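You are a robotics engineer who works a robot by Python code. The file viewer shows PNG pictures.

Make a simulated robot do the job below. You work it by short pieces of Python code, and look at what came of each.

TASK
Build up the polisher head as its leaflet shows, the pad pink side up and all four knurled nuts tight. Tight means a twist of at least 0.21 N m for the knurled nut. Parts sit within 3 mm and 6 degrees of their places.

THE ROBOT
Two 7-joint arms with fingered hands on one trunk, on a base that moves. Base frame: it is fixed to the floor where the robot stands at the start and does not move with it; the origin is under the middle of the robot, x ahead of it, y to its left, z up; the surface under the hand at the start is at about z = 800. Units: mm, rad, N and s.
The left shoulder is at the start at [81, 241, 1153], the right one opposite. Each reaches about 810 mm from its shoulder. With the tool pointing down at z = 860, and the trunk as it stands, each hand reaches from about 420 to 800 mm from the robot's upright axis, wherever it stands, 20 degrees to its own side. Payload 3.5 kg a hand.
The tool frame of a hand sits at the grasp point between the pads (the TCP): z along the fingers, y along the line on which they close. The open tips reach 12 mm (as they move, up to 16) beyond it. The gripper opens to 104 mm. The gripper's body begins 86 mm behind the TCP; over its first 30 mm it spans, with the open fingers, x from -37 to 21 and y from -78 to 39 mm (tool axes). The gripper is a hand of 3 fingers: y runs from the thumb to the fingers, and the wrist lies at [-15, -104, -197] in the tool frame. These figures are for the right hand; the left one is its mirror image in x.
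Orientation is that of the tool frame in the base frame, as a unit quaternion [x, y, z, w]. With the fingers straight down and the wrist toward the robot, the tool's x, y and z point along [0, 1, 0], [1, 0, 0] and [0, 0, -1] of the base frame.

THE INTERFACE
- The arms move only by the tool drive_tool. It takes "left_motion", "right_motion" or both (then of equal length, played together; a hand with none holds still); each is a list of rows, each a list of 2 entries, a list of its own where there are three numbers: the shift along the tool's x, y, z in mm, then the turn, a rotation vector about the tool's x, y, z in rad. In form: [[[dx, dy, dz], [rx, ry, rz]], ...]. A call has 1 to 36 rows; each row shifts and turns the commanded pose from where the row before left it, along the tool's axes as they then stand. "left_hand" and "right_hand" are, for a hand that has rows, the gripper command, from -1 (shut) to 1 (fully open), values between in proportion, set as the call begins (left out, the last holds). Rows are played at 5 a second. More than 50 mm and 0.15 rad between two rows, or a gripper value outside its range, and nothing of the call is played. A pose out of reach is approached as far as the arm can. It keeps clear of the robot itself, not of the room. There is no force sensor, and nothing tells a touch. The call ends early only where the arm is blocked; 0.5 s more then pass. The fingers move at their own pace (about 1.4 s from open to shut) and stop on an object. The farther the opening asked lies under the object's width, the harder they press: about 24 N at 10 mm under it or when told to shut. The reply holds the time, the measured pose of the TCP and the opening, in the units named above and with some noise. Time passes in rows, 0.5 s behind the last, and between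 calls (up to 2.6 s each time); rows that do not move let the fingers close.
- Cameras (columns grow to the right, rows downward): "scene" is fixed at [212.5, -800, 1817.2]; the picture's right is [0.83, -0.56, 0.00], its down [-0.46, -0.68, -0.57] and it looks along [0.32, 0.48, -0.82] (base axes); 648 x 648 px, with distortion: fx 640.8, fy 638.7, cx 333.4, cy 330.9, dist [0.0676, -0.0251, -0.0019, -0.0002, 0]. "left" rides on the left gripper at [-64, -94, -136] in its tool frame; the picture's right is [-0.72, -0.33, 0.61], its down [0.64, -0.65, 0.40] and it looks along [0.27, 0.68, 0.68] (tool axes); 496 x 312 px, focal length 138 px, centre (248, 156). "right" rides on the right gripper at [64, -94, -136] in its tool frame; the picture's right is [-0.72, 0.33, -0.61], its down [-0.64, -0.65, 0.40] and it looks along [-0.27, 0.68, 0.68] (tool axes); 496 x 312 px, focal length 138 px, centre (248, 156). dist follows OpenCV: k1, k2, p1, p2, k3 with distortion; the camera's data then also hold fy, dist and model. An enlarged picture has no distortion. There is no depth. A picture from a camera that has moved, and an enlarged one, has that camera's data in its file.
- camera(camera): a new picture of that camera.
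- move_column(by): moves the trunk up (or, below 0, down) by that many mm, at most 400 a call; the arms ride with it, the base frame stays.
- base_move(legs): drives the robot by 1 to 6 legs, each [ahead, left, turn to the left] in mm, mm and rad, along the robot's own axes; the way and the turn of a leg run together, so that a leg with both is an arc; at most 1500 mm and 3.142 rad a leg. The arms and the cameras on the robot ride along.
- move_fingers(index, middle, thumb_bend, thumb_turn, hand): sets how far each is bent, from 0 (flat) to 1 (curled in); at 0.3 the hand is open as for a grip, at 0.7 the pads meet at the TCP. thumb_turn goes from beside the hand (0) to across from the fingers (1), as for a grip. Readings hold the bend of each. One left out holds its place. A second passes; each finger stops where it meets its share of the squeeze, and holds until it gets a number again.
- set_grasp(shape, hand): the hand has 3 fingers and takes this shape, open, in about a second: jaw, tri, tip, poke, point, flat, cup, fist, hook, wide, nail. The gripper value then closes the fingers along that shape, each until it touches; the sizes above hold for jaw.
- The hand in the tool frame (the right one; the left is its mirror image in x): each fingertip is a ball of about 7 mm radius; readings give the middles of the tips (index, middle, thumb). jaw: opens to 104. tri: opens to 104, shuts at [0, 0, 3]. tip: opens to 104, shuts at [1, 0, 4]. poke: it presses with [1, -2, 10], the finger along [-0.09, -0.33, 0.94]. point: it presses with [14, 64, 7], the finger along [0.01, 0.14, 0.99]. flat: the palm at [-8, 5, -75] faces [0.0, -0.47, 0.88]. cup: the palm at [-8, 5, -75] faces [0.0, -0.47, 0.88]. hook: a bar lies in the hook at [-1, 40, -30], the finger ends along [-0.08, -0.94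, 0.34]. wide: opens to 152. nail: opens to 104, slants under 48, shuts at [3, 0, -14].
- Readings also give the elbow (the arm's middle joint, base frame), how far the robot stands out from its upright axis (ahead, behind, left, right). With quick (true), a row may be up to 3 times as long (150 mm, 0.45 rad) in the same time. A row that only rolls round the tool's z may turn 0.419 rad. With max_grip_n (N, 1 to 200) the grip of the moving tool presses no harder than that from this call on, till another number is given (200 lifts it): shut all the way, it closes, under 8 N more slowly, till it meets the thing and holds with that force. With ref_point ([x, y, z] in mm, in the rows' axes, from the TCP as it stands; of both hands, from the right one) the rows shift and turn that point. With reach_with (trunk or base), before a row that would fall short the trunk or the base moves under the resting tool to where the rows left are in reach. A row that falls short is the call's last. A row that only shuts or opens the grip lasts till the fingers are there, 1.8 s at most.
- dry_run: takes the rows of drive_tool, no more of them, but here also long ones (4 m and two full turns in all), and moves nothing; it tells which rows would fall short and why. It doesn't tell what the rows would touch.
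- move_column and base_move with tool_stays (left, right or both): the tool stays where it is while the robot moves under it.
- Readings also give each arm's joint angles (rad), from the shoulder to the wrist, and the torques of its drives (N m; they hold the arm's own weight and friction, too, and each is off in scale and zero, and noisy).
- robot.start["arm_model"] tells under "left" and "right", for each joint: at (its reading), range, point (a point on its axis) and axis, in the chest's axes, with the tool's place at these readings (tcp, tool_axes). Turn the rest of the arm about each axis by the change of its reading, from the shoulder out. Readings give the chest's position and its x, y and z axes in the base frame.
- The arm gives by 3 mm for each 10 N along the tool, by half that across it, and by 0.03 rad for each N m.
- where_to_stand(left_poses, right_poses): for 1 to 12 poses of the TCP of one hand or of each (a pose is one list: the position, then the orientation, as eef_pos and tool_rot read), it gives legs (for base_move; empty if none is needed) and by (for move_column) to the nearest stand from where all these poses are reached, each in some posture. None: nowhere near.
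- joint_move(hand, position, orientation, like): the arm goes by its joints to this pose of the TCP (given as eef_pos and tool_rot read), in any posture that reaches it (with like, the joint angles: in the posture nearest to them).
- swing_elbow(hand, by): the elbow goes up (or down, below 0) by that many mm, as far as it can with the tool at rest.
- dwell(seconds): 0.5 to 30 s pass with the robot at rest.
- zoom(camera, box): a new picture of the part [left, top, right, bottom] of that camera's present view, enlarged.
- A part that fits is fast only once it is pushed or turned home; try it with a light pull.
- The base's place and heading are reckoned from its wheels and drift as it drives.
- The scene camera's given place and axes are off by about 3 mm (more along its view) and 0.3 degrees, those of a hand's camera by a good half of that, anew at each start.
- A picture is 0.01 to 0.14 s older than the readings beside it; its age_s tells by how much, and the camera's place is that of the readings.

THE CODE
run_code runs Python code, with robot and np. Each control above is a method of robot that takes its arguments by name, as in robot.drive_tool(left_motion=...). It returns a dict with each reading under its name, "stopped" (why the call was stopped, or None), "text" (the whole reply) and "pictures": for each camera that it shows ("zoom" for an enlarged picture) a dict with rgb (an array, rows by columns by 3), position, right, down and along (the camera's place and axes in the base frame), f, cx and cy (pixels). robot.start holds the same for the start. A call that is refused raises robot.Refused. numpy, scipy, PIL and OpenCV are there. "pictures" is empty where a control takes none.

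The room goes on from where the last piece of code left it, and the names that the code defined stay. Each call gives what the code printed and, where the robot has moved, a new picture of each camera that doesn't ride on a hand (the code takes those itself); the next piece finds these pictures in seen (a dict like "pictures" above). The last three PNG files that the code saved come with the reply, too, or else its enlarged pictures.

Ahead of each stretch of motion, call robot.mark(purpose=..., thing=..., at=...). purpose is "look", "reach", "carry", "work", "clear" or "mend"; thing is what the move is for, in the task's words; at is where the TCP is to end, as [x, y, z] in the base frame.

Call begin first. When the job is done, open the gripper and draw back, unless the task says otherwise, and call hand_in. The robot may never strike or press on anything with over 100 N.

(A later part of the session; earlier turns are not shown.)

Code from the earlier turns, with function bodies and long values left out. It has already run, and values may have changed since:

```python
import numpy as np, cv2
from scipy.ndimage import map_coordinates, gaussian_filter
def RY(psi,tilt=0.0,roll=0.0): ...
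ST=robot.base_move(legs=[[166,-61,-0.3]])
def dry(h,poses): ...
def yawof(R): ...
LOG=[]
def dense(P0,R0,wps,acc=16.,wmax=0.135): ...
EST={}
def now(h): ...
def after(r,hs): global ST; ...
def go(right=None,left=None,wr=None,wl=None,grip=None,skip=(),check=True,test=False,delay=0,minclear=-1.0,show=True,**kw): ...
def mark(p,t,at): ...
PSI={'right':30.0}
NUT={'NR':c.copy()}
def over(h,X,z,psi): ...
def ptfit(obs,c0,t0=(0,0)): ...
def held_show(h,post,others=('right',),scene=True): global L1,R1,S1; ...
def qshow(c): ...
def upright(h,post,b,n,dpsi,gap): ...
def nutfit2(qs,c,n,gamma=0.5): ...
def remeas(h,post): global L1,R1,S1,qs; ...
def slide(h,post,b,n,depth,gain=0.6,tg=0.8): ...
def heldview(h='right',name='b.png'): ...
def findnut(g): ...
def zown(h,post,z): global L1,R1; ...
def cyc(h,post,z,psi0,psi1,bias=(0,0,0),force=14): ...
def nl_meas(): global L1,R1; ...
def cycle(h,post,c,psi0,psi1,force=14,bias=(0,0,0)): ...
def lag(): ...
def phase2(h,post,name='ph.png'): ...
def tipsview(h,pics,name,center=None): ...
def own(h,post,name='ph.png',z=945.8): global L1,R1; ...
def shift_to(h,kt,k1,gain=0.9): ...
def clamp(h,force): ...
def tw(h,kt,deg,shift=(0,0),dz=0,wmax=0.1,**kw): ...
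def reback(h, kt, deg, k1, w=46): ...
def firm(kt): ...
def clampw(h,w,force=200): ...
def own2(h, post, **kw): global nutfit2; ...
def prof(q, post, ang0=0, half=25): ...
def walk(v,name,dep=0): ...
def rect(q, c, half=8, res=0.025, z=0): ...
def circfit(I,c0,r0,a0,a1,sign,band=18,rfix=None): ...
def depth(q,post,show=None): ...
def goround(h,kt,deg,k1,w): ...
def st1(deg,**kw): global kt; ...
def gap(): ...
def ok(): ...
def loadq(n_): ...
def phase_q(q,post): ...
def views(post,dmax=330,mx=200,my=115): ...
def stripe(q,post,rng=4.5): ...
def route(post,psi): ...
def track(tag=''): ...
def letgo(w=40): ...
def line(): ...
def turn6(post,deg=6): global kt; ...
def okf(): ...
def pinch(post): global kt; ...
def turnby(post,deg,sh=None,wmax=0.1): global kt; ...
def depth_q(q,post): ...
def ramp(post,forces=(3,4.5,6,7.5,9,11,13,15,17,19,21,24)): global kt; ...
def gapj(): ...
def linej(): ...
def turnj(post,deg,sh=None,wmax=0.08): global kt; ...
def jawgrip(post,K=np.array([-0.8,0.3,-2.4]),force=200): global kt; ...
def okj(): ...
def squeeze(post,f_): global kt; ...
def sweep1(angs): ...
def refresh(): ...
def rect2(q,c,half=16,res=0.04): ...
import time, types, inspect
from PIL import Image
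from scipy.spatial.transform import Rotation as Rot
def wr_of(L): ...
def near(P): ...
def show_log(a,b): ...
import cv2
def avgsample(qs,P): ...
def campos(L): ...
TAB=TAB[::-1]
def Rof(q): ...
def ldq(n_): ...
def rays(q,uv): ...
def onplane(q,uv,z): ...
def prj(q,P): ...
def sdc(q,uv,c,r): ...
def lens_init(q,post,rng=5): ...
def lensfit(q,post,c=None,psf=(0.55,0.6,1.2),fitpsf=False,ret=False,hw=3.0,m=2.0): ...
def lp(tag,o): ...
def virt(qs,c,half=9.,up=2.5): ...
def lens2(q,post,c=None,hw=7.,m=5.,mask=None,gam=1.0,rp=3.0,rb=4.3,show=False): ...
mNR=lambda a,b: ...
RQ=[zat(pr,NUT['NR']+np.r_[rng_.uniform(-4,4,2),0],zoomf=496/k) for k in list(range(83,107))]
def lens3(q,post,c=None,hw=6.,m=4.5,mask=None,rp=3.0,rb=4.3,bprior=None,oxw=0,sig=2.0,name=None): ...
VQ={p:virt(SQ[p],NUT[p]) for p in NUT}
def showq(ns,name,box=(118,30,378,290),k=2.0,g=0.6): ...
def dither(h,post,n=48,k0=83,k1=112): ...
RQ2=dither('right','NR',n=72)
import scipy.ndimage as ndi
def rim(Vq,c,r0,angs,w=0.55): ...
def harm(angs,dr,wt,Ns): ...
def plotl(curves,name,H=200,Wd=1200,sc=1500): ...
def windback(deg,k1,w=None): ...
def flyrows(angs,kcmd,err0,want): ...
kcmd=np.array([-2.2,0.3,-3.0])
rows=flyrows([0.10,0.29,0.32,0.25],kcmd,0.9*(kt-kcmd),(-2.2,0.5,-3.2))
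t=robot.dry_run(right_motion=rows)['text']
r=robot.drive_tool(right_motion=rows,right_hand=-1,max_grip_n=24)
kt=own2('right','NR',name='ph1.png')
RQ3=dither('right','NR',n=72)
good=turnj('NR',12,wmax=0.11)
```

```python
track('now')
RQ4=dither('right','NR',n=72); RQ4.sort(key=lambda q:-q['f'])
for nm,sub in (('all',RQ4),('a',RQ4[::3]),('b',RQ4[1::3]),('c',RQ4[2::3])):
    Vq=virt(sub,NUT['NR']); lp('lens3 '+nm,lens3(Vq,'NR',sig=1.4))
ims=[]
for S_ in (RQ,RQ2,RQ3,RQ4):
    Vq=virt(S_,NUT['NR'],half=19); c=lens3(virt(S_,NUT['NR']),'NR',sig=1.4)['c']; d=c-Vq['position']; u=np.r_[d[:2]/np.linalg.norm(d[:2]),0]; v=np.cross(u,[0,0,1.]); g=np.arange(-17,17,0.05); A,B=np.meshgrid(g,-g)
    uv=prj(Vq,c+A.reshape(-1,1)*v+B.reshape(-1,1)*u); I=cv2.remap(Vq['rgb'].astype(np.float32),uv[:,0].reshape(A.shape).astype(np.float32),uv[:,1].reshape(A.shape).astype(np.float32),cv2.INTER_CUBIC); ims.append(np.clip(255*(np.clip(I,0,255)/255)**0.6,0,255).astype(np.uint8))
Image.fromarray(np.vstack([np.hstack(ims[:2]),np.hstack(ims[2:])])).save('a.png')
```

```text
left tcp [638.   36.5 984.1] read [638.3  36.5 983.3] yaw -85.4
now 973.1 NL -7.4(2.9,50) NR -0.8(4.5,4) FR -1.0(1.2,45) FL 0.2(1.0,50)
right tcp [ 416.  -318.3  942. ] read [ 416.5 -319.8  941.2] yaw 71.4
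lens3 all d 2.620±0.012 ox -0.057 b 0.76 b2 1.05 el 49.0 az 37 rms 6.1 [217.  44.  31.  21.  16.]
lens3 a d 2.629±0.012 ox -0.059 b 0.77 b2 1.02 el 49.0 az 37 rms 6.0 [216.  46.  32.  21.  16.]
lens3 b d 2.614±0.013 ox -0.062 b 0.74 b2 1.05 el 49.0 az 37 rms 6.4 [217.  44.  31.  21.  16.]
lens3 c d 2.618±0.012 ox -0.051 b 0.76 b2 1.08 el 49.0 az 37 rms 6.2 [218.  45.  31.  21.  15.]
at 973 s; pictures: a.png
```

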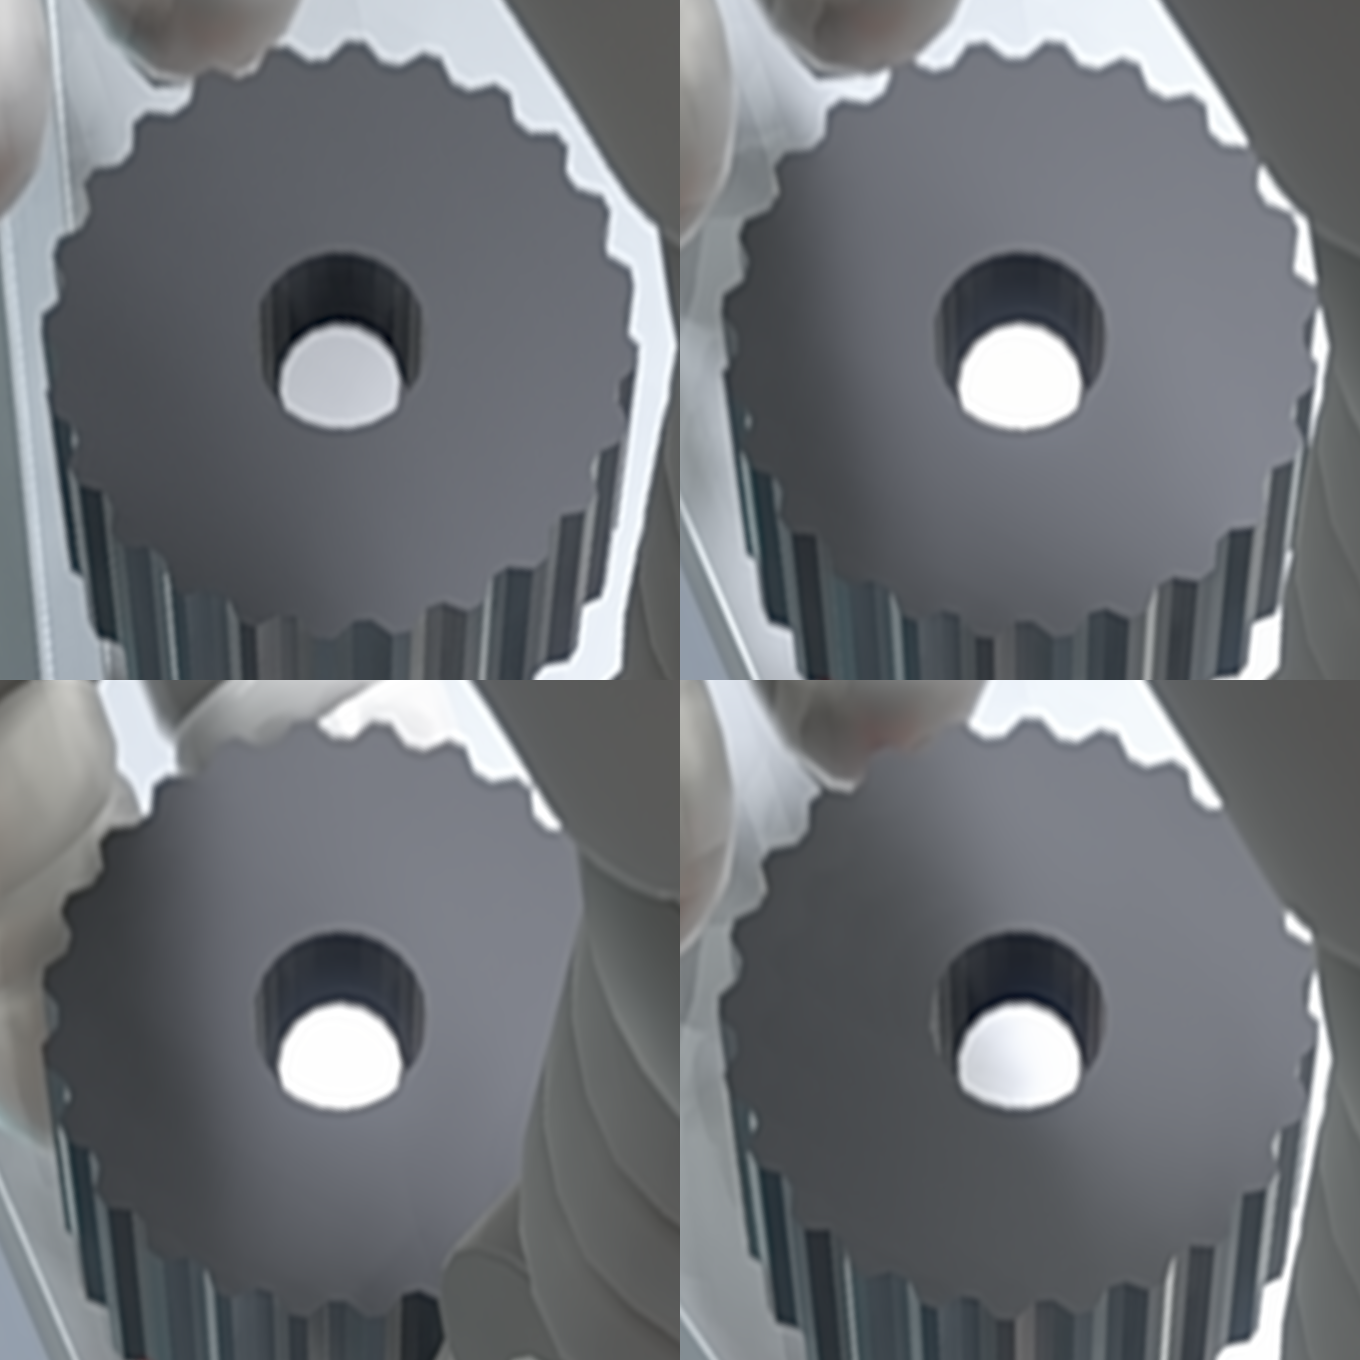

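```python
def edges(Vq,c,r0,angs,gam,wpx=6.5):
    G=np.clip(Vq['rgb'].astype(float)[...,1],0,None); out=[]; S_=[]; lo=[]; hi=[]
    for a in angs:
        e=np.array([np.cos(a),np.sin(a),0]); t=np.array([-np.sin(a),np.cos(a),0]); p=prj(Vq,np.array([c+r0*e,c+(r0+.01)*e,c+r0*e+.01*t])); tt=(p[2]-p[0]); nn=np.array([tt[1],-tt[0]])/np.linalg.norm(tt); s=(p[1]-p[0])@nn/.01
        if s<0: nn=-nn; s=-s
        x=np.linspace(-wpx,wpx,53); g=map_coordinates(G,[p[0,1]+x*nn[1],p[0,0]+x*nn[0]],order=3,mode='nearest'); g=np.clip(g,0,None); A,B=g[:5].mean(),g[-5:].mean(); lev=((A**gam+B**gam)/2)**(1/gam)
        z=(g-lev)*np.sign(B-A); k=[i for i in range(52) if z[i]<=0<z[i+1]]
        if not k: out.append(np.nan)
        else: i=min(k,key=lambda i:abs(x[i])); out.append((x[i]-z[i]/(z[i+1]-z[i])*(x[1]-x[0]))/s)
        S_.append(s); lo.append(A); hi.append(B)
    return np.array(out),np.array(S_),np.array(lo),np.array(hi)
def lens4(Vq,post,gam,o=None,wpx=6.5,lim=88):
    o=o or lens3(Vq,post,sig=1.6); c=o['c']; a0=np.radians(o['az']); t=np.tan(np.radians(o['el'])); cp=c-[0,0,o['d']]
    th=np.radians(np.arange(-lim,lim+.1,1.)); dr,s,A,B=edges(Vq,cp,3.0,a0+th,gam,wpx); k=np.isfinite(dr); M=np.c_[np.cos(th),np.sin(th),np.ones(len(th)),np.cos(16*(a0+th)),np.sin(16*(a0+th))]; pc=np.linalg.lstsq(M[k],dr[k],rcond=None)[0]
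    th=np.radians(np.arange(-30,30.1,1.)); df,s,A1,B1=edges(Vq,c,4.3,a0+th,gam,wpx); far=np.nanmean(df)/np.cos(th).mean()
    dn,s,A2,B2=edges(Vq,c,4.3,a0+np.pi+th,gam,wpx); nr=np.nanmean(dn)/np.cos(th).mean()
    return dict(rp=3+pc[2],rb=4.3+(far+nr)/2,d_near=o['d']+(-nr-pc[0])*t,d_far=o['d']+(far-pc[0])*t,d_mid=o['d']+((far-nr)/2-pc[0])*t,el=o['el'],lv=(int(A2.mean()),int(B2.mean()),int(A1.mean())))
SETS={'NR963':(virt(RQ,NUT['NR']),'NR'),'NR967':(virt(RQ2,NUT['NR']),'NR'),'NR970':(virt(RQ3,NUT['NR']),'NR'),'NR973':(virt(RQ4,NUT['NR']),'NR'),'sFR':(VQ['FR'],'FR'),'sFL':(VQ['FL'],'FL'),'sNL':(VQ['NL'],'NL')}
O3={k:lens3(v[0],v[1],sig=1.6) for k,v in SETS.items()}
for gam in (1.0,1.5,2.2):
    print('gamma',gam)
    for k,(Vq,post) in SETS.items():
        o=lens4(Vq,post,gam,O3[k]); print('  %s rp %.3f rb %.3f  near %.3f far %.3f mid %.3f el %.1f'%(k,o['rp'],o['rb'],o['d_near'],o['d_far'],o['d_mid'],o['el']),o['lv'])
```

```text
code414:14: RuntimeWarning: Mean of empty slice.
  s_=sdc(q,UV[k],cc_,r_)[0]+b_; E=(1+xx[7])*ndtr(s_/xx[6])-xx[7]*ndtr(s_/xx[6]/1.6); Vn=np.vander(ang[k]-ang[k].mean(),deg+1); Ab=np.c_[Vn*E[:,None],Vn*(1-E)[:,None]]
numpy/_core/_methods.py:144: RuntimeWarning: invalid value encountered in scalar divide
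  ret = ret.dtype.type(ret / rcount)
gamma 1.0
  NR963 rp 3.040 rb 4.383  near 2.576 far 2.769 mid 2.672 el 49.5 (172, 51, 12)
  NR967 rp 3.080 rb 4.415  near 2.530 far 2.798 mid 2.664 el 49.3 (252, 71, 15)
  NR970 rp 3.069 rb 4.417  near 2.479 far 2.744 mid 2.611 el 48.7 (253, 69, 16)
  NR973 rp 3.066 rb 4.420  near 2.518 far 2.795 mid 2.656 el 49.0 (226, 44, 13)
  sFR rp 3.078 rb 4.253  near 2.142 far 1.998 mid 2.070 el 57.1 (113, 51, 5)
  sFL rp 3.064 rb 4.387  near 2.483 far 2.696 mid 2.589 el 50.7 (112, 33, 5)
  sNL rp 3.043 rb 4.387  near 2.511 far 2.734 mid 2.622 el 51.9 (79, 25, 5)
gamma 1.5
  NR963 rp 3.017 rb 4.387  near 2.632 far 2.834 mid 2.733 el 49.5 (172, 51, 12)
  NR967 rp 3.051 rb 4.418  near 2.580 far 2.855 mid 2.717 el 49.3 (252, 71, 15)
  NR970 rp 3.040 rb 4.419  near 2.529 far 2.801 mid 2.665 el 48.7 (253, 69, 16)
  NR973 rp 3.040 rb 4.422  near 2.588 far 2.869 mid 2.728 el 49.0 (226, 44, 13)
  sFR rp 3.027 rb 4.268  near 2.200 far 2.103 mid 2.151 el 57.1 (113, 51, 5)
  sFL rp 3.026 rb 4.394  near 2.584 far 2.812 mid 2.698 el 50.7 (112, 33, 5)
  sNL rp 3.012 rb 4.394  near 2.606 far 2.846 mid 2.726 el 51.9 (79, 25, 5)
gamma 2.2
  NR963 rp 2.993 rb 4.390  near 2.681 far 2.892 mid 2.786 el 49.5 (172, 51, 12)
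  NR967 rp 3.021 rb 4.421  near 2.631 far 2.912 mid 2.771 el 49.3 (252, 71, 15)
  NR970 rp 3.011 rb 4.421  near 2.581 far 2.857 mid 2.719 el 48.7 (253, 69, 16)
  NR973 rp 3.013 rb 4.424  near 2.650 far 2.935 mid 2.793 el 49.0 (226, 44, 13)
  sFR rp 2.980 rb 4.291  near 2.247 far 2.218 mid 2.232 el 57.1 (113, 51, 5)
  sFL rp 2.986 rb 4.399  near 2.672 far 2.913 mid 2.793 el 50.7 (112, 33, 5)
  sNL rp 2.976 rb 4.400  near 2.690 far 2.945 mid 2.818 el 51.9 (79, 25, 5)
at 973 s; pictures: none, as the robot has not moved
```

```python
def edgesv(G,Vq,c,r,angs,gam,wpx):
    e=np.c_[np.cos(angs),np.sin(angs),0*angs]; t=np.c_[-np.sin(angs),np.cos(angs),0*angs]; r=np.broadcast_to(r,angs.shape)[:,None]
    p0=prj(Vq,c+r*e); p1=prj(Vq,c+(r+.01)*e); tt=prj(Vq,c+r*e+.01*t)-p0; nn=np.c_[tt[:,1],-tt[:,0]]/np.linalg.norm(tt,axis=1)[:,None]; s=((p1-p0)*nn).sum(1)/.01; nn*=np.sign(s)[:,None]; s=abs(s)
    x=np.linspace(-wpx,wpx,41); g=np.clip(map_coordinates(G,[p0[:,1:]+x*nn[:,1:],p0[:,:1]+x*nn[:,:1]],order=1,mode='nearest'),0,None)
    A=ndi.gaussian_filter1d(g[:,:4].mean(1),4); B=ndi.gaussian_filter1d(g[:,-4:].mean(1),4); lev=((A**gam+B**gam)/2)**(1/gam)
    # soft threshold around the half level in linear light
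    w=0.22*np.abs(B-A)+1e-6; f=np.clip((g-lev[:,None])*np.sign(B-A)[:,None]/(2*w[:,None])+0.5,0,1); f[:,:9]=0; f[:,-9:]=1
    pos=wpx-np.trapezoid(f,x,axis=1); return pos/s,s,A,B
def lens5(Vq,post,c=None,gam=2.2,wpx=7.0,lim=85):
    G=Vq['rgb'].astype(float).mean(2)
    if c is None: c,_=lens_init(Vq,post,rng=3)
    c=c.copy(); d=c-Vq['position']; a0=np.arctan2(d[1],d[0]); el=np.arcsin(-d[2]/np.linalg.norm(d)); u=np.r_[np.cos(a0),np.sin(a0),0]; w=np.r_[-u[1],u[0],0]; D=2.75; k=1.0
    thp=np.radians(np.arange(-lim,lim+.1,2.)); thf=np.radians(np.arange(-42,42.1,2.)); thn=np.radians(np.arange(-30,30.1,1.5))+np.pi
    poly=lambda a:np.cos(np.pi/16)/np.cos((a-np.radians(5.6))%(np.pi/8)-np.pi/16)
    for it in range(7):
        ww=wpx*(1.25 if it<2 else 1)
        e1,s1,A1,B1=edgesv(G,Vq,c-[0,0,D],k*3.03*poly(a0+thp),a0+thp,gam,ww); e2,s2,A2,B2=edgesv(G,Vq,c,k*4.39,a0+thf,gam,ww); e3,s3,A3,B3=edgesv(G,Vq,c,k*4.39,a0+thn,gam,ww)
        M=np.vstack([np.c_[np.cos(thp),np.sin(thp),-np.cos(thp)/np.tan(el),3+0*thp],np.c_[np.cos(thf),np.sin(thf),0*thf,4.39+0*thf],np.c_[np.cos(thn),np.sin(thn),0*thn,4.39+0*thn]]); y=np.r_[e1,e2,e3]
        x=np.linalg.lstsq(M,y,rcond=None)[0]; c=c+x[0]*u+x[1]*w; D+=x[2]; k+=x[3]
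    return dict(d=D/k,k=k,rms=float(np.std(y-M@x)),el=np.degrees(el),az=np.degrees(a0),lv=(int(A3.mean()),int(B3.mean()),int(A2.mean())),c=c,dp=float((y-M@x)[:len(thp)].mean()))
f5=lambda o:'d %.3f k %.4f rms %.3f dp %.3f el %.1f az %.0f %s'%(o['d'],o['k'],o['rms'],o['dp'],o['el'],o['az'],o['lv'])
for k_,(Vq,post) in SETS.items(): print(k_,f5(lens5(Vq,post,c=NUT[post].copy() if k_[0]=='s' else None,wpx=8 if k_[0]=='s' else 7)))
t0=time.time()
for nm,S_,key in (('963',RQ,'NR963'),('967',RQ2,'NR967'),('970',RQ3,'NR970'),('973',RQ4,'NR973')):
    ds=[lens5(virt([q],NUT['NR']),'NR',c=O3[key]['c'])['d'] for q in S_[:24]]; print(nm,'single frames %.3f ± %.3f'%(np.mean(ds),np.std(ds)))
print(time.time()-t0)
```

```text
NR963 d 2.785 k 0.9986 rms 0.011 dp 0.001 el 49.5 az 68 (173, 53, 14)
NR967 d 2.739 k 1.0048 rms 0.012 dp 0.002 el 49.3 az 49 (252, 75, 17)
NR970 d 2.700 k 1.0044 rms 0.011 dp 0.000 el 48.7 az 49 (253, 73, 18)
NR973 d 2.768 k 1.0051 rms 0.012 dp 0.000 el 49.0 az 37 (226, 45, 15)
sFR d 2.784 k 0.9976 rms 0.011 dp 0.000 el 57.1 az 50 (234, 54, 8)
sFL d 2.807 k 0.9998 rms 0.012 dp -0.000 el 50.7 az 55 (113, 35, 6)
sNL d 2.847 k 0.9998 rms 0.012 dp -0.002 el 51.9 az 68 (79, 27, 5)
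963 single frames 2.788 ± 0.013
967 single frames 2.753 ± 0.029
970 single frames 2.712 ± 0.027
973 single frames 2.771 ± 0.013
4.692395925521851
at 973 s; pictures: none, as the robot has not moved
```

```python
import warnings; warnings.filterwarnings('ignore')
def fit_arch(n_,post):
    q=ldq(n_); c,s0=lens_init(q,post,rng=6); Vq=virt([q],c); o=lens5(Vq,post,c=c); o['s0']=s0; return o
LI={L['clock']:L for L in LOG}; A5={}; t0=time.time()
for n_,post,ck,w_,e_ in TAB:
    try: A5[n_]=fit_arch(n_,post)
    except Exception as e: pass
print(time.time()-t0,len(A5),len(TAB))
def showA(a,b):
    for n_,post,ck,w_,e_ in TAB:
        if a<=n_<b and n_ in A5:
            o=A5[n_]
            if o['rms']<0.06 and abs(o['k']-1)<0.03:
                T_=wr_of(LI[ck])[5] if ck in LI else np.nan
                print(n_,post,ck,'w',w_,'T%.2f'%T_,'d %.2f k %.3f r %.3f el %.1f az %.0f L%d'%(o['d'],o['k'],o['rms'],o['el'],o['az'],o['lv'][0]))
showA(6300,8000)
```

```text
23.13879680633545 228 228
6304 FL 787.7 w 18.6 T-0.03 d 2.84 k 0.989 r 0.030 el 53.8 az -7 L78
6314 FL 787.7 w 18.6 T-0.03 d 2.84 k 0.990 r 0.031 el 53.8 az -7 L74
6335 FL 791.1 w 41.7 T0.05 d 2.86 k 0.992 r 0.030 el 49.8 az 37 L55
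6357 FL 793.9 w 22.5 T0.05 d 2.84 k 0.993 r 0.044 el 49.7 az 38 L47
6377 FL 795.8 w 22.2 T0.15 d 2.85 k 0.978 r 0.038 el 49.9 az 28 L43
6396 FL 796.9 w 18.5 T-0.07 d 2.87 k 0.995 r 0.055 el 50.4 az 18 L44
6418 FL 800.2 w 35.4 T0.02 d 2.86 k 0.991 r 0.038 el 49.8 az 35 L52
6442 FL 800.2 w 35.4 T0.02 d 2.87 k 0.990 r 0.039 el 49.9 az 35 L54
6443 FL 800.2 w 35.4 T0.02 d 2.98 k 0.986 r 0.044 el 49.9 az 35 L52
6487 FL 800.2 w 35.4 T0.02 d 2.84 k 0.991 r 0.042 el 49.9 az 35 L55
6508 FL 805.2 w 18.2 T-0.02 d 2.84 k 0.987 r 0.033 el 49.9 az 34 L58
6537 FL 805.2 w 18.2 T-0.02 d 2.88 k 0.992 r 0.032 el 49.6 az 34 L60
6557 FL 805.2 w 18.2 T-0.02 d 2.87 k 0.994 r 0.034 el 49.6 az 34 L56
6572 FL 806.9 w 34.2 T0.09 d 2.87 k 0.987 r 0.039 el 49.6 az 30 L52
6588 FL 808.3 w 23.7 T0.05 d 2.87 k 0.986 r 0.050 el 49.6 az 30 L51
6604 FL 808.3 w 23.7 T0.05 d 2.92 k 0.984 r 0.050 el 49.6 az 31 L42
6619 FL 809.9 w 22.5 T0.12 d 2.88 k 0.995 r 0.058 el 49.4 az 25 L44
6636 FL 810.8 w 22.4 T0.23 d 2.84 k 0.989 r 0.041 el 49.7 az 18 L39
6652 FL 812.5 w 23.4 T0.15 d 2.80 k 0.986 r 0.041 el 49.8 az 13 L41
6665 FL 814.1 w 21.2 T0.19 d 2.80 k 0.990 r 0.039 el 49.6 az 7 L41
6681 FL 815.5 w 22.2 T0.30 d 2.77 k 0.999 r 0.033 el 49.7 az 1 L39
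6692 FL 816.4 w 22.7 T0.29 d 2.75 k 1.000 r 0.037 el 49.8 az -4 L41
6704 FL 817.3 w 22.7 T0.33 d 2.80 k 0.991 r 0.044 el 49.9 az -11 L43
6713 FL 818.3 w 19.4 T0.17 d 2.70 k 0.989 r 0.046 el 49.4 az -17 L39
6727 FL 822.6 w 46.1 T0.03 d 2.86 k 1.000 r 0.041 el 50.3 az -17 L59
6743 FL 822.6 w 46.1 T0.03 d 2.84 k 0.997 r 0.038 el 50.2 az -17 L54
6744 FL 822.6 w 46.1 T0.03 d 2.90 k 0.997 r 0.047 el 50.2 az -17 L55
6758 NL 827.7 w 46.1 T0.02 d 2.85 k 0.995 r 0.045 el 49.5 az 42 L52
6775 NL 827.7 w 46.1 T0.02 d 2.87 k 0.995 r 0.047 el 49.5 az 42 L49
6791 NL 829.9 w 40.0 T0.05 d 2.89 k 0.997 r 0.042 el 49.7 az 41 L50
6801 NL 831.6 w 36.5 T-0.04 d 2.85 k 0.984 r 0.048 el 49.7 az 36 L46
6811 NL 831.6 w 36.5 T-0.04 d 2.86 k 0.993 r 0.054 el 50.0 az 36 L47
7015 NR 869.3 w 91.8 T-0.04 d 2.84 k 0.996 r 0.027 el 53.6 az 78 L112
7027 NR 873.9 w 45.3 T0.08 d 2.78 k 1.000 r 0.043 el 50.1 az 107 L252
7043 NR 875.5 w 45.6 T-0.02 d 2.71 k 1.002 r 0.043 el 49.8 az 106 L251
7052 NR 879.8 w 40.8 T0.01 d 2.82 k 1.004 r 0.037 el 49.8 az 95 L255
7136 NR 891.2 w 42.3 T-0.02 d 2.96 k 0.995 r 0.057 el 49.8 az 120 L253
7148 NR 891.2 w 42.3 T-0.02 d 2.98 k 0.997 r 0.052 el 49.8 az 120 L254
7194 FR 900.4 w 43.1 T-0.05 d 2.76 k 0.995 r 0.029 el 49.7 az 65 L230
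7205 FR 901.4 w 43.1 T-0.09 d 2.66 k 0.989 r 0.026 el 50.0 az 66 L217
7213 FR 904.9 w 18.0 T0.06 d 2.67 k 0.999 r 0.030 el 49.6 az 55 L177
7221 FR 906.2 w 16.5 T0.17 d 2.79 k 0.990 r 0.025 el 49.5 az 45 L99
7232 FR 906.2 w 16.5 T0.17 d 2.80 k 0.993 r 0.024 el 49.9 az 46 L83
7242 FR 914.5 w 18.6 T-0.03 d 2.70 k 0.991 r 0.031 el 49.8 az 45 L83
7249 FR 915.8 w 18.3 T0.06 d 2.72 k 0.990 r 0.036 el 49.5 az 34 L74
7258 FR 917.5 w 16.0 T0.28 d 2.69 k 0.990 r 0.026 el 49.8 az 26 L82
7267 FR 918.4 w 15.7 T0.40 d 2.71 k 0.991 r 0.031 el 49.8 az 18 L62
7279 FR 918.4 w 15.7 T0.40 d 2.81 k 0.990 r 0.030 el 49.6 az 18 L68
7309 FL 925.3 w 44.2 T-0.02 d 2.79 k 0.993 r 0.029 el 49.4 az 47 L93
7332 FL 925.9 w 44.2 T-0.07 d 2.66 k 0.983 r 0.033 el 49.8 az 46 L117
7350 FL 929.4 w 21.1 T0.09 d 2.68 k 0.989 r 0.023 el 49.8 az 33 L99
7368 FL 931.9 w 19.9 T0.36 d 2.67 k 0.989 r 0.024 el 49.4 az 25 L97
7386 FL 932.8 w 19.4 T0.44 d 2.67 k 0.993 r 0.026 el 49.6 az 19 L87
7401 FL 934.2 w 43.3 T-0.03 d 2.80 k 0.988 r 0.031 el 49.6 az 18 L93
7420 NL 937.8 w 43.3 T-0.01 d 2.89 k 0.989 r 0.032 el 50.3 az 72 L84
7433 NL 941.4 w 18.8 T-0.04 d 2.85 k 1.000 r 0.026 el 49.8 az 71 L110
7442 NL 942.6 w 17.4 T-0.00 d 2.87 k 0.993 r 0.029 el 49.9 az 59 L87
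7453 NL 944.3 w 17.0 T0.14 d 2.81 k 0.997 r 0.027 el 49.7 az 49 L103
7464 NL 945.3 w 16.8 T0.22 d 2.79 k 0.989 r 0.027 el 49.9 az 39 L99
7476 NL 946.4 w 16.3 T0.34 d 2.77 k 1.000 r 0.036 el 50.3 az 29 L80
7487 NL 947.6 w 15.4 T0.28 d 2.77 k 0.986 r 0.036 el 50.4 az 23 L80
7498 NL 949.1 w 43.5 T0.02 d 2.84 k 0.992 r 0.034 el 50.3 az 23 L74
7582 NR 963.0 w 43.3 T-0.11 d 2.79 k 0.998 r 0.025 el 49.5 az 68 L175
7591 NR 963.0 w 43.3 T-0.11 d 2.78 k 0.997 r 0.022 el 49.5 az 68 L176
7600 NR 963.0 w 43.3 T-0.11 d 2.78 k 0.996 r 0.024 el 49.5 az 68 L165
7601 NR 963.0 w 43.3 T-0.11 d 2.85 k 0.997 r 0.021 el 49.5 az 68 L195
7602 NR 963.0 w 43.3 T-0.11 d 2.86 k 0.995 r 0.024 el 49.5 az 68 L193
at 973 s; pictures: none, as the robot has not moved
```

```python
def toothph(q,c,k=1.0):
    d=c-q['position']; a0=np.arctan2(d[1],d[0]); G=np.sqrt(np.clip(q['rgb'].astype(float).mean(2),0,None)); out=[]
    a=a0+np.radians(np.arange(-70,70,0.25)); val=[]
    for r_ in (13.2,13.9,14.2,14.5,15.4):
        uv=prj(q,c+k*np.c_[r_*np.cos(a),r_*np.sin(a),0*a]); val.append(map_coordinates(G,[uv[:,1],uv[:,0]],order=1,mode='nearest'))
    con=ndi.gaussian_filter1d(val[4]-val[0],20); g=np.mean(val[1:4],0); g=g-ndi.gaussian_filter1d(g,40); win=np.hanning(len(a))**0.5
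    z=-(g*np.sign(con)*np.minimum(abs(con),3)*win*np.exp(24j*a)).sum()/win.sum(); return np.degrees(np.angle(z))/24,abs(z)
for k_,(S_) in (('963',RQ),('967',RQ2),('970',RQ3),('973',RQ4)):
    o=lens5(SETS['NR'+k_][0],'NR'); print(k_,np.round(toothph(S_[0],o['c'],o['k']),1))
def showB(a,b):
    for n_,post,ck,w_,e_ in TAB:
        if a<=n_<b and n_ in A5:
            o=A5[n_]; ph,am=toothph(ldq(n_),o['c'],0.995); T_=wr_of(LI[ck])[5] if ck in LI else np.nan
            print(n_,post,ck,'w',w_,'T%.2f'%T_,'d %.2f r %.3f az %.0f L%d'%(o['d'],o['rms'],o['az'],o['lv'][0]),'ph %.1f (%.1f)'%(ph,am))
showB(6570,7600)
```

```text
963 [4.5 3.4]
967 [-2.6  3.3]
970 [-3.9  2.2]
973 [5.1 2.2]
6572 FL 806.9 w 34.2 T0.09 d 2.87 r 0.039 az 30 L52 ph -5.9 (3.9)
6588 FL 808.3 w 23.7 T0.05 d 2.87 r 0.050 az 30 L51 ph -3.2 (4.2)
6604 FL 808.3 w 23.7 T0.05 d 2.92 r 0.050 az 31 L42 ph 6.8 (4.5)
6619 FL 809.9 w 22.5 T0.12 d 2.88 r 0.058 az 25 L44 ph 3.4 (4.0)
6636 FL 810.8 w 22.4 T0.23 d 2.84 r 0.041 az 18 L39 ph -2.3 (4.7)
6652 FL 812.5 w 23.4 T0.15 d 2.80 r 0.041 az 13 L41 ph 6.9 (4.9)
6665 FL 814.1 w 21.2 T0.19 d 2.80 r 0.039 az 7 L41 ph 5.0 (4.6)
6681 FL 815.5 w 22.2 T0.30 d 2.77 r 0.033 az 1 L39 ph -3.0 (3.7)
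6692 FL 816.4 w 22.7 T0.29 d 2.75 r 0.037 az -4 L41 ph 3.5 (3.9)
6704 FL 817.3 w 22.7 T0.33 d 2.80 r 0.044 az -11 L43 ph 2.1 (5.4)
6713 FL 818.3 w 19.4 T0.17 d 2.70 r 0.046 az -17 L39 ph -5.0 (3.2)
6727 FL 822.6 w 46.1 T0.03 d 2.86 r 0.041 az -17 L59 ph -5.3 (4.7)
6743 FL 822.6 w 46.1 T0.03 d 2.84 r 0.038 az -17 L54 ph -5.3 (4.5)
6744 FL 822.6 w 46.1 T0.03 d 2.90 r 0.047 az -17 L55 ph -5.3 (4.6)
6758 NL 827.7 w 46.1 T0.02 d 2.85 r 0.045 az 42 L52 ph -0.5 (4.8)
6775 NL 827.7 w 46.1 T0.02 d 2.87 r 0.047 az 42 L49 ph -0.5 (4.9)
6791 NL 829.9 w 40.0 T0.05 d 2.89 r 0.042 az 41 L50 ph -0.4 (3.9)
6801 NL 831.6 w 36.5 T-0.04 d 2.85 r 0.048 az 36 L46 ph -0.5 (4.3)
6811 NL 831.6 w 36.5 T-0.04 d 2.86 r 0.054 az 36 L47 ph -1.1 (4.4)
6821 NL 836.7 w 31.9 T-0.05 d 2.79 r 0.108 az 51 L50 ph -1.0 (3.2)
6834 NL 836.7 w 31.9 T-0.05 d 2.82 r 0.081 az 51 L49 ph 6.5 (4.2)
6844 NL 845.0 w 34.9 T-0.02 d 2.71 r 0.103 az 70 L54 ph 6.5 (3.3)
6854 NL 845.0 w 34.9 T-0.02 d 2.77 r 0.075 az 69 L52 ph -2.2 (3.3)
6878 NL 849.3 w 37.0 T-0.03 d 3.07 r 0.099 az 130 L63 ph 2.9 (3.3)
6898 NL 849.3 w 37.0 T-0.03 d 3.01 r 0.097 az 130 L63 ph 3.0 (3.2)
6927 NL 851.2 w 25.5 T-0.09 d 3.47 r 0.167 az 129 L220 ph -4.6 (2.6)
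6940 NL 855.6 w 36.8 T-0.03 d 2.84 r 0.083 az 83 L62 ph 5.5 (4.3)
6952 NL 855.6 w 36.8 T-0.03 d 2.81 r 0.094 az 84 L67 ph 5.6 (4.3)
6956 NL 855.6 w 36.8 T-0.03 d 2.80 r 0.100 az 83 L67 ph 5.6 (4.2)
6968 NR 858.1 w 41.5 T-0.01 d 2.72 r 0.099 az 78 L72 ph -4.4 (5.1)
6985 NR 858.1 w 41.5 T-0.01 d 2.78 r 0.073 az 78 L69 ph -4.4 (5.0)
6995 NR 858.6 w 41.5 T0.00 d 2.78 r 0.086 az 78 L65 ph -0.8 (3.6)
7006 NR 858.6 w 41.5 T0.00 d 2.77 r 0.084 az 78 L70 ph 0.6 (3.8)
7015 NR 869.3 w 91.8 T-0.04 d 2.84 r 0.027 az 78 L112 ph 0.6 (3.3)
7027 NR 873.9 w 45.3 T0.08 d 2.78 r 0.043 az 107 L252 ph 0.4 (1.1)
7043 NR 875.5 w 45.6 T-0.02 d 2.71 r 0.043 az 106 L251 ph 0.8 (1.4)
7052 NR 879.8 w 40.8 T0.01 d 2.82 r 0.037 az 95 L255 ph -0.3 (2.2)
7068 NR 882.8 w 17.3 T0.02 d 2.94 r 0.129 az -169 L47 ph -2.2 (2.1)
7081 NR 882.8 w 17.3 T0.02 d 2.95 r 0.115 az -169 L46 ph -2.2 (2.0)
7102 NR 884.1 w 40.8 T0.02 d 2.75 r 0.176 az -169 L43 ph -1.8 (1.7)
7115 NR 884.1 w 40.8 T0.02 d 2.78 r 0.178 az -169 L48 ph -1.9 (2.0)
7125 NR 888.8 w 17.2 T0.12 d 2.98 r 0.066 az 131 L138 ph -2.9 (2.2)
7136 NR 891.2 w 42.3 T-0.02 d 2.96 r 0.057 az 120 L253 ph -5.2 (1.2)
7148 NR 891.2 w 42.3 T-0.02 d 2.98 r 0.052 az 120 L254 ph -5.0 (1.1)
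7162 NR 895.1 w 43.3 T0.00 d 3.06 r 0.107 az -170 L46 ph 6.1 (1.9)
7177 NR 895.1 w 43.3 T0.00 d 3.03 r 0.092 az -170 L48 ph 6.0 (1.9)
7194 FR 900.4 w 43.1 T-0.05 d 2.76 r 0.029 az 65 L230 ph 1.0 (3.7)
7205 FR 901.4 w 43.1 T-0.09 d 2.66 r 0.026 az 66 L217 ph 1.2 (2.9)
7213 FR 904.9 w 18.0 T0.06 d 2.67 r 0.030 az 55 L177 ph 0.6 (2.3)
7221 FR 906.2 w 16.5 T0.17 d 2.79 r 0.025 az 45 L99 ph -1.9 (3.2)
7232 FR 906.2 w 16.5 T0.17 d 2.80 r 0.024 az 46 L83 ph -1.9 (4.0)
7242 FR 914.5 w 18.6 T-0.03 d 2.70 r 0.031 az 45 L83 ph -1.6 (2.2)
7249 FR 915.8 w 18.3 T0.06 d 2.72 r 0.036 az 34 L74 ph -1.8 (2.1)
7258 FR 917.5 w 16.0 T0.28 d 2.69 r 0.026 az 26 L82 ph -3.0 (2.1)
7267 FR 918.4 w 15.7 T0.40 d 2.71 r 0.031 az 18 L62 ph -6.9 (1.8)
7279 FR 918.4 w 15.7 T0.40 d 2.81 r 0.030 az 18 L68 ph 3.1 (4.9)
7309 FL 925.3 w 44.2 T-0.02 d 2.79 r 0.029 az 47 L93 ph -3.0 (3.1)
7332 FL 925.9 w 44.2 T-0.07 d 2.66 r 0.033 az 46 L117 ph -2.9 (3.0)
7350 FL 929.4 w 21.1 T0.09 d 2.68 r 0.023 az 33 L99 ph -2.9 (2.2)
7368 FL 931.9 w 19.9 T0.36 d 2.67 r 0.024 az 25 L97 ph -4.7 (2.8)
7386 FL 932.8 w 19.4 T0.44 d 2.67 r 0.026 az 19 L87 ph 2.4 (2.8)
7401 FL 934.2 w 43.3 T-0.03 d 2.80 r 0.031 az 18 L93 ph 2.9 (4.2)
7420 NL 937.8 w 43.3 T-0.01 d 2.89 r 0.032 az 72 L84 ph 5.7 (3.9)
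7433 NL 941.4 w 18.8 T-0.04 d 2.85 r 0.026 az 71 L110 ph 5.8 (2.3)
7442 NL 942.6 w 17.4 T-0.00 d 2.87 r 0.029 az 59 L87 ph -1.6 (3.0)
7453 NL 944.3 w 17.0 T0.14 d 2.81 r 0.027 az 49 L103 ph 4.3 (2.7)
7464 NL 945.3 w 16.8 T0.22 d 2.79 r 0.027 az 39 L99 ph -5.9 (3.2)
7476 NL 946.4 w 16.3 T0.34 d 2.77 r 0.036 az 29 L80 ph 0.5 (2.6)
7487 NL 947.6 w 15.4 T0.28 d 2.77 r 0.036 az 23 L80 ph -5.4 (3.2)
7498 NL 949.1 w 43.5 T0.02 d 2.84 r 0.034 az 23 L74 ph -4.5 (3.8)
7524 NR 956.8 w 43.5 T-0.04 d 2.92 r 0.133 az -172 L48 ph 6.1 (1.7)
7546 NR 956.8 w 43.5 T-0.04 d 2.95 r 0.136 az -172 L48 ph 6.3 (1.9)
7560 NR 956.8 w 43.5 T-0.04 d 2.77 r 0.178 az -173 L51 ph 6.2 (1.6)
7572 NR 959.6 w 19.9 T-0.05 d 2.83 r 0.175 az -173 L47 ph 6.3 (1.9)
7582 NR 963.0 w 43.3 T-0.11 d 2.79 r 0.025 az 68 L175 ph 4.6 (3.2)
7591 NR 963.0 w 43.3 T-0.11 d 2.78 r 0.022 az 68 L176 ph 4.5 (3.1)
at 973 s; pictures: none, as the robot has not moved
```

```python
def showC(sel):
    for n_,post,ck,w_,e_ in TAB:
        if n_ in A5 and sel(n_,post,ck):
            o=A5[n_]; ph,am=toothph(ldq(n_),o['c'],0.995); L=LI.get(ck); T_=wr_of(L)[5] if L else np.nan
            t=np.array(L['right_fingertips']) if L else np.zeros((3,3))
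            print(n_,post,ck,'w',w_,'gap%.0f'%((t[0,1]+t[1,1])/2-t[2,1]-15),'T%.2f'%T_,'d %.2f r %.2f az %.0f L%d'%(o['d'],o['rms'],o['az'],o['lv'][0]),'ph %.1f (%.1f)'%(ph,am))
showC(lambda n_,post,ck:n_<6300 and post in('FR','NR','NL'))
```

```text
2833 FR None w None gap-15 Tnan d 2.23 r 0.07 az -61 L133 ph -3.9 (0.0)
2841 FR None w None gap-15 Tnan d 2.44 r 0.08 az -61 L140 ph -3.8 (0.0)
3174 NR None w None gap-15 Tnan d 2.65 r 0.04 az 114 L255 ph 1.1 (1.1)
3259 NR None w None gap-15 Tnan d 2.65 r 0.05 az 95 L175 ph 4.9 (2.5)
3281 NR None w None gap-15 Tnan d 2.75 r 0.07 az 95 L145 ph 3.8 (2.3)
3303 NR None w None gap-15 Tnan d 2.72 r 0.07 az 95 L145 ph 3.6 (2.2)
4575 NL None w None gap-15 Tnan d 2.49 r 0.13 az -151 L52 ph -2.0 (0.0)
4579 NL None w None gap-15 Tnan d 2.54 r 0.14 az -151 L60 ph -6.3 (0.0)
4592 NL None w None gap-15 Tnan d 2.64 r 0.13 az -151 L56 ph -1.9 (0.0)
4596 NL None w None gap-15 Tnan d 2.71 r 0.13 az -151 L53 ph -5.3 (0.0)
4660 NL None w None gap-15 Tnan d 2.52 r 0.11 az -157 L72 ph -3.8 (0.0)
4665 NL None w None gap-15 Tnan d 2.50 r 0.10 az -157 L64 ph 6.0 (0.0)
4678 NL None w None gap-15 Tnan d 2.62 r 0.10 az -157 L60 ph -3.2 (0.0)
4683 NL None w None gap-15 Tnan d 2.77 r 0.10 az -157 L69 ph 5.9 (0.0)
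4692 NL None w None gap-15 Tnan d 2.24 r 0.10 az -149 L91 ph -5.6 (0.1)
4696 NL None w None gap-15 Tnan d 2.30 r 0.10 az -149 L94 ph -5.2 (0.1)
4709 NL None w None gap-15 Tnan d 2.59 r 0.18 az -151 L91 ph -0.0 (0.1)
4712 NL None w None gap-15 Tnan d 2.82 r 0.17 az -151 L94 ph 1.3 (0.1)
4723 NL None w None gap-15 Tnan d 2.58 r 0.18 az -151 L108 ph -0.0 (0.2)
4726 NL None w None gap-15 Tnan d 3.01 r 0.17 az -151 L94 ph 1.8 (0.2)
5237 NL 596.7 w 12.3 gap15 T-0.10 d 2.79 r 0.03 az 41 L80 ph -0.8 (2.7)
5254 NL 599.0 w 10.8 gap16 T0.15 d 2.76 r 0.04 az 6 L84 ph -0.3 (2.6)
5278 NL 600.6 w 10.8 gap16 T0.10 d 2.76 r 0.03 az -8 L88 ph -0.8 (2.0)
5296 NL 600.6 w 10.8 gap16 T0.10 d 2.77 r 0.03 az -8 L80 ph -0.8 (2.0)
5342 NL 605.9 w 45.1 gap46 T0.01 d 2.83 r 0.03 az 37 L87 ph -0.8 (4.6)
5369 NL 605.9 w 45.1 gap46 T0.01 d 2.83 r 0.03 az 37 L91 ph -0.8 (4.6)
5378 NL 606.3 w 45.1 gap46 T0.03 d 2.81 r 0.03 az 36 L106 ph -0.8 (3.3)
5387 NL 606.3 w 45.1 gap46 T0.03 d 2.76 r 0.02 az 36 L90 ph -0.7 (2.9)
5397 NL 609.7 w 18.2 gap18 T0.22 d 2.76 r 0.03 az 24 L77 ph -2.2 (3.8)
5404 NL 610.8 w 18.2 gap19 T0.28 d 2.76 r 0.04 az 12 L75 ph 0.9 (3.2)
5412 NL 611.8 w 16.5 gap13 T0.27 d 2.71 r 0.04 az 1 L72 ph -6.8 (1.8)
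5424 NL 617.2 w 21.3 gap20 T0.08 d 2.83 r 0.03 az 25 L81 ph -6.6 (3.8)
5435 NL 617.2 w 21.3 gap20 T0.08 d 2.71 r 0.03 az 25 L84 ph -6.3 (2.3)
5443 NL 618.4 w 16.3 gap14 T0.24 d 2.71 r 0.04 az 9 L78 ph 7.2 (1.5)
5457 NL 620.9 w 46.7 gap46 T0.13 d 2.82 r 0.03 az 31 L89 ph 6.7 (3.5)
5470 NL 620.9 w 46.7 gap46 T0.13 d 2.69 r 0.03 az 31 L88 ph 7.0 (2.2)
5478 NL 624.0 w 14.8 gap10 T0.05 d 2.68 r 0.03 az 7 L78 ph 3.6 (1.6)
6090 NL 726.5 w 13.6 gap17 T0.01 d 2.93 r 0.08 az 120 L70 ph -6.8 (1.6)
6092 NL 726.5 w 13.6 gap17 T0.01 d 2.94 r 0.07 az 120 L64 ph -5.0 (1.6)
6153 NL 764.4 w 31.5 gap35 T-0.02 d 2.98 r 0.06 az 121 L67 ph -2.3 (2.5)
6155 NL 764.4 w 31.5 gap35 T-0.02 d 2.98 r 0.06 az 121 L62 ph -2.4 (2.4)
at 973 s; pictures: none, as the robot has not moved
```

```python
show_log(395,434); print(); show_log(490,527); print(); show_log(575,601)
```

```text
397.3 FR jaw z946.2 y154 w45.6 I5,30.0,3.5 M-11,30.3,4.2 T-1,-31.6,3.1 F-0,1,-1 T-0.04
401.7 FR jaw z946.4 y-47 w19.6 I6,17.9,3.8 M-12,16.1,4.4 T0,-17.1,2.4 F-1,-7,-4 T0.03
406.2 FR jaw z945.2 y154 w46.7 I6,29.9,3.7 M-10,29.5,4.5 T-0,-29.9,3.3 F-0,0,-0 T-0.04
411.4 FR jaw z944.3 y-5 w16.5 I4,15.8,4.3 M-11,14.7,3.8 T-0,-18.3,2.0 F2,-5,-0 T0.25
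412.6 FR jaw z944.5 y-27 w16.6 I6,17.0,4.3 M-11,15.1,4.4 T-2,-17.7,2.2 F-3,-10,-2 T0.15
413.1 FR jaw z944.5 y-27 w16.6 I6,17.0,4.3 M-11,15.1,4.4 T-2,-17.7,2.2 F-3,-10,-3 T0.17
413.6 FR jaw z944.6 y-27 w16.6 I6,17.0,4.3 M-11,15.1,4.4 T-0,-17.9,2.0 F-3,-10,-3 T0.17
414.4 FR jaw z944.6 y-33 w16.1 I5,16.1,3.8 M-11,15.1,4.4 T-3,-19.0,3.1 F3,-2,-0 T0.37
415.4 FR jaw z944.4 y-42 w16.1 I5,16.1,3.8 M-11,15.1,4.4 T-3,-19.0,3.1 F2,-2,2 T0.31
415.9 FR jaw z944.4 y-42 w16.4 I5,16.1,3.8 M-11,15.1,4.4 T-3,-19.0,3.1 F3,-2,2 T0.35
416.4 FR jaw z944.4 y-42 w16.4 I5,16.1,3.8 M-11,15.1,4.4 T-3,-19.0,3.1 F3,-2,2 T0.35
417.6 FR jaw z945.4 y-53 w12.5 I1,9.9,3.1 M-11,10.9,2.5 T9,-10.1,0.9 F-7,-7,-2 T0.00
418.1 FR jaw z943.7 y-53 w11.3 I6,9.9,3.1 M-12,11.5,2.9 T10,-8.8,0.5 F-6,-6,-2 T-0.08
418.6 FR jaw z943.7 y-53 w11.3 I6,9.9,3.1 M-12,11.7,3.2 T10,-8.8,0.5 F-6,-6,-2 T-0.13
419.9 FR jaw z943.0 y-53 w46.2 I5,30.5,4.0 M-12,30.6,4.2 T-0,-33.2,2.8 F-0,0,-0 T-0.05
424.0 FR jaw z942.4 y-15 w21.0 I6,17.9,4.0 M-12,15.3,2.6 T0,-18.7,2.9 F-1,1,-3 T0.04
424.9 FR jaw z943.3 y-24 w17.9 I7,16.8,4.3 M-11,14.1,2.3 T-2,-17.8,3.0 F-3,3,-3 T0.14
425.4 FR jaw z943.4 y-25 w17.7 I7,16.8,4.3 M-11,13.6,4.1 T-2,-17.8,3.0 F-3,1,-5 T0.13
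425.9 FR jaw z943.3 y-25 w17.8 I7,16.8,4.3 M-11,15.1,2.6 T-2,-18.2,3.7 F-1,1,-4 T0.12
427.7 FR jaw z942.1 y-35 w17.8 I5,17.2,3.1 M-10,12.9,3.1 T-3,-17.3,2.6 F1,3,-3 T0.22
428.2 FR jaw z942.0 y-35 w17.9 I5,17.2,3.1 M-10,12.9,3.1 T-0,-17.9,2.7 F1,2,-4 T0.30
428.7 FR jaw z941.9 y-35 w17.8 I5,17.2,3.1 M-10,12.9,3.1 T-0,-17.9,2.7 F2,3,-3 T0.29
433.5 NR jaw z825.9 y12 w47.0 I6,29.6,3.5 M-10,30.1,3.9 T1,-31.2,3.0 F-0,-1,-1 T-0.05

493.7 NR jaw z961.1 y12 w18.6 I6,15.8,4.1 M-12,15.8,2.9 T0,-17.0,2.9 F-0,-1,-1 T0.02
497.9 NR jaw z962.1 y12 w18.6 I6,15.8,4.1 M-12,15.8,2.9 T0,-17.0,2.9 F0,-0,1 T-0.05
502.1 NR jaw z961.9 y12 w18.6 I6,15.8,4.1 M-12,15.8,2.9 T0,-17.0,2.9 F0,0,1 T0.02
505.5 NR jaw z962.1 y12 w18.6 I6,15.8,4.1 M-12,15.8,2.9 T0,-17.0,2.9 F1,2,4 T0.03
508.2 NR jaw z961.9 y12 w18.6 I6,15.8,4.1 M-12,15.8,2.9 T0,-17.0,2.9 F-0,-1,-1 T0.03
509.9 NR jaw z961.9 y12 w18.6 I6,15.8,4.1 M-12,15.8,2.9 T0,-17.0,2.9 F-0,1,1 T0.02
511.5 NR jaw z961.7 y12 w18.6 I6,15.8,4.1 M-12,15.8,2.9 T0,-17.0,2.9 F0,0,1 T-0.01
512.7 NR jaw z961.9 y12 w18.6 I6,15.8,4.1 M-12,15.8,2.9 T0,-17.0,2.9 F0,-0,-0 T-0.00
513.8 NR jaw z962.0 y12 w18.6 I6,15.8,4.1 M-12,15.8,2.9 T0,-17.0,2.9 F-0,0,1 T0.01
517.8 NR jaw z822.9 y15 w46.0 I6,30.2,4.4 M-12,30.1,4.0 T0,-30.7,3.1 F-0,1,1 T0.07
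520.4 NR jaw z812.1 y15 w23.4 I6,17.8,3.2 M-11,14.1,4.4 T0,-22.0,3.1 F-0,2,2 T0.06
526.8 NL jaw z962.5 y-160 w18.6 I7,17.2,3.5 M-11,14.1,4.4 T1,-19.5,2.6 F0,0,-1 T0.08

578.8 NL jaw z948.2 y75 w9.1 I7,13.2,4.6 M-11,9.7,3.9 T-11,-7.4,-1.3 F3,5,19 T0.15
580.9 NL jaw z956.0 y74 w0.6 I5,3.8,1.7 M-11,3.3,2.7 T-2,12.6,-7.0 F1,-13,0 T-0.14
582.7 NL jaw z961.8 y110 w45.5 I6,30.3,4.3 M-11,29.8,4.8 T-0,-30.9,2.9 F0,-0,-1 T0.06
586.7 NL jaw z944.1 y115 w17.0 I7,13.1,2.6 M-11,10.5,2.4 T4,-14.5,1.4 F-6,6,6 T0.09
589.7 NL jaw z944.8 y135 w45.8 I6,30.3,3.6 M-10,29.6,3.7 T2,-30.6,3.5 F0,-0,-1 T-0.05
591.6 NL jaw z942.7 y135 w15.5 I6,14.3,4.1 M-10,11.0,2.1 T-2,-14.5,2.2 F6,-2,3 T0.03
593.6 NL jaw z941.7 y110 w13.6 I6,14.4,5.6 M-10,11.0,2.1 T-3,-15.8,2.9 F3,-2,2 T0.05
596.7 NL jaw z942.1 y75 w12.3 I6,14.9,4.6 M-12,12.0,3.8 T-0,-16.9,2.9 F1,-2,5 T-0.10
599.0 NL jaw z941.9 y40 w10.8 I6,12.9,4.8 M-11,11.5,5.0 T-2,-18.7,3.3 F3,2,-0 T0.15
600.1 NL jaw z942.0 y27 w10.8 I6,12.9,4.8 M-12,11.6,5.0 T-2,-18.7,3.3 F-2,-2,-2 T0.11
600.6 NL jaw z942.0 y27 w10.8 I6,12.9,4.8 M-12,11.6,5.0 T-2,-18.7,3.3 F-2,-2,-1 T0.10
at 973 s; pictures: none, as the robot has not moved
```

```python
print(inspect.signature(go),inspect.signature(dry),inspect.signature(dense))
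P,R=now('right'); print(P,yawof(R))
for tgt,psi in (((345,-560,1015),30),((330,-580,1015),10),((370,-560,1015),40)):
    wp=[(np.array([P[0],P[1],980.]),R,14,14),(np.array(tgt,float),RY(psi),36,0)]
    try:
        ps_=[(wp[0][0],R),(np.array(tgt,float),RY(psi))]; rows=[]; Pp,Rp=P,R
        for Pk,Rk in ps_: rows.append([(Rp.T@(Pk-Pp)).tolist(),Rot.from_matrix(Rp.T@Rk).as_rotvec().tolist()]); Pp,Rp=Pk,Rk
        print(tgt,psi,robot.dry_run(right_motion=rows)['text'][:300])
    except Exception as e: print(tgt,e)
```

```text
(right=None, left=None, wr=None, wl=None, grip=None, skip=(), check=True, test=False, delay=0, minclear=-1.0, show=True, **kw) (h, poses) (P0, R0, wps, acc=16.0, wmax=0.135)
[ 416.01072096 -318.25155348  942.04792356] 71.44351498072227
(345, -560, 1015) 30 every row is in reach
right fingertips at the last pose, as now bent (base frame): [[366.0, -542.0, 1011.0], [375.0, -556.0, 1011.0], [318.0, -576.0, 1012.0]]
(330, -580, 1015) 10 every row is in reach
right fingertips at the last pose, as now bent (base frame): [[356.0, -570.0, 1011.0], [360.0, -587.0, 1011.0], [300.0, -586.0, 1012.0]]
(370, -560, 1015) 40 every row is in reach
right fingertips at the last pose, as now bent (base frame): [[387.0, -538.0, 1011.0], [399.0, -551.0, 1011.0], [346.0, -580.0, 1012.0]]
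at 973 s; pictures: scene
```

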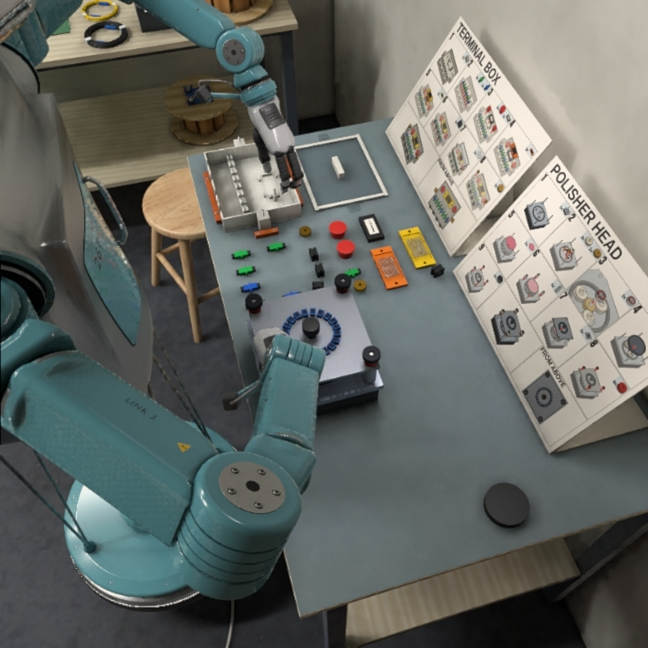

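```python
P,R=now('right'); tgt=np.array([330,-580,1015.])
mark('clear','knurled nut',tgt)
r=go(right=[(np.array([P[0],P[1],982.]),R,14,14),(tgt,RY(10),36,0)],wr=56); EST.clear(); PSI['right']=10
print(ST['clock'],ST['right_eef_pos'],ST['right_gripper_width'],ST['right_elbow'],ST['left_eef_pos'])
```

```text
right rows 13 clear 12.4 nNR @0
right at [ 329.5 -581.3 1015.4] err [-0.5 -1.3  0.4] [ 0.19 -0.31 -0.18] w 54.6 stopped None
976.1 [329.5, -581.3, 1015.4] 54.6 [-42.1, -580.5, 1279.7] [638.2, 36.5, 983.3]
at 976 s; pictures: scene
```

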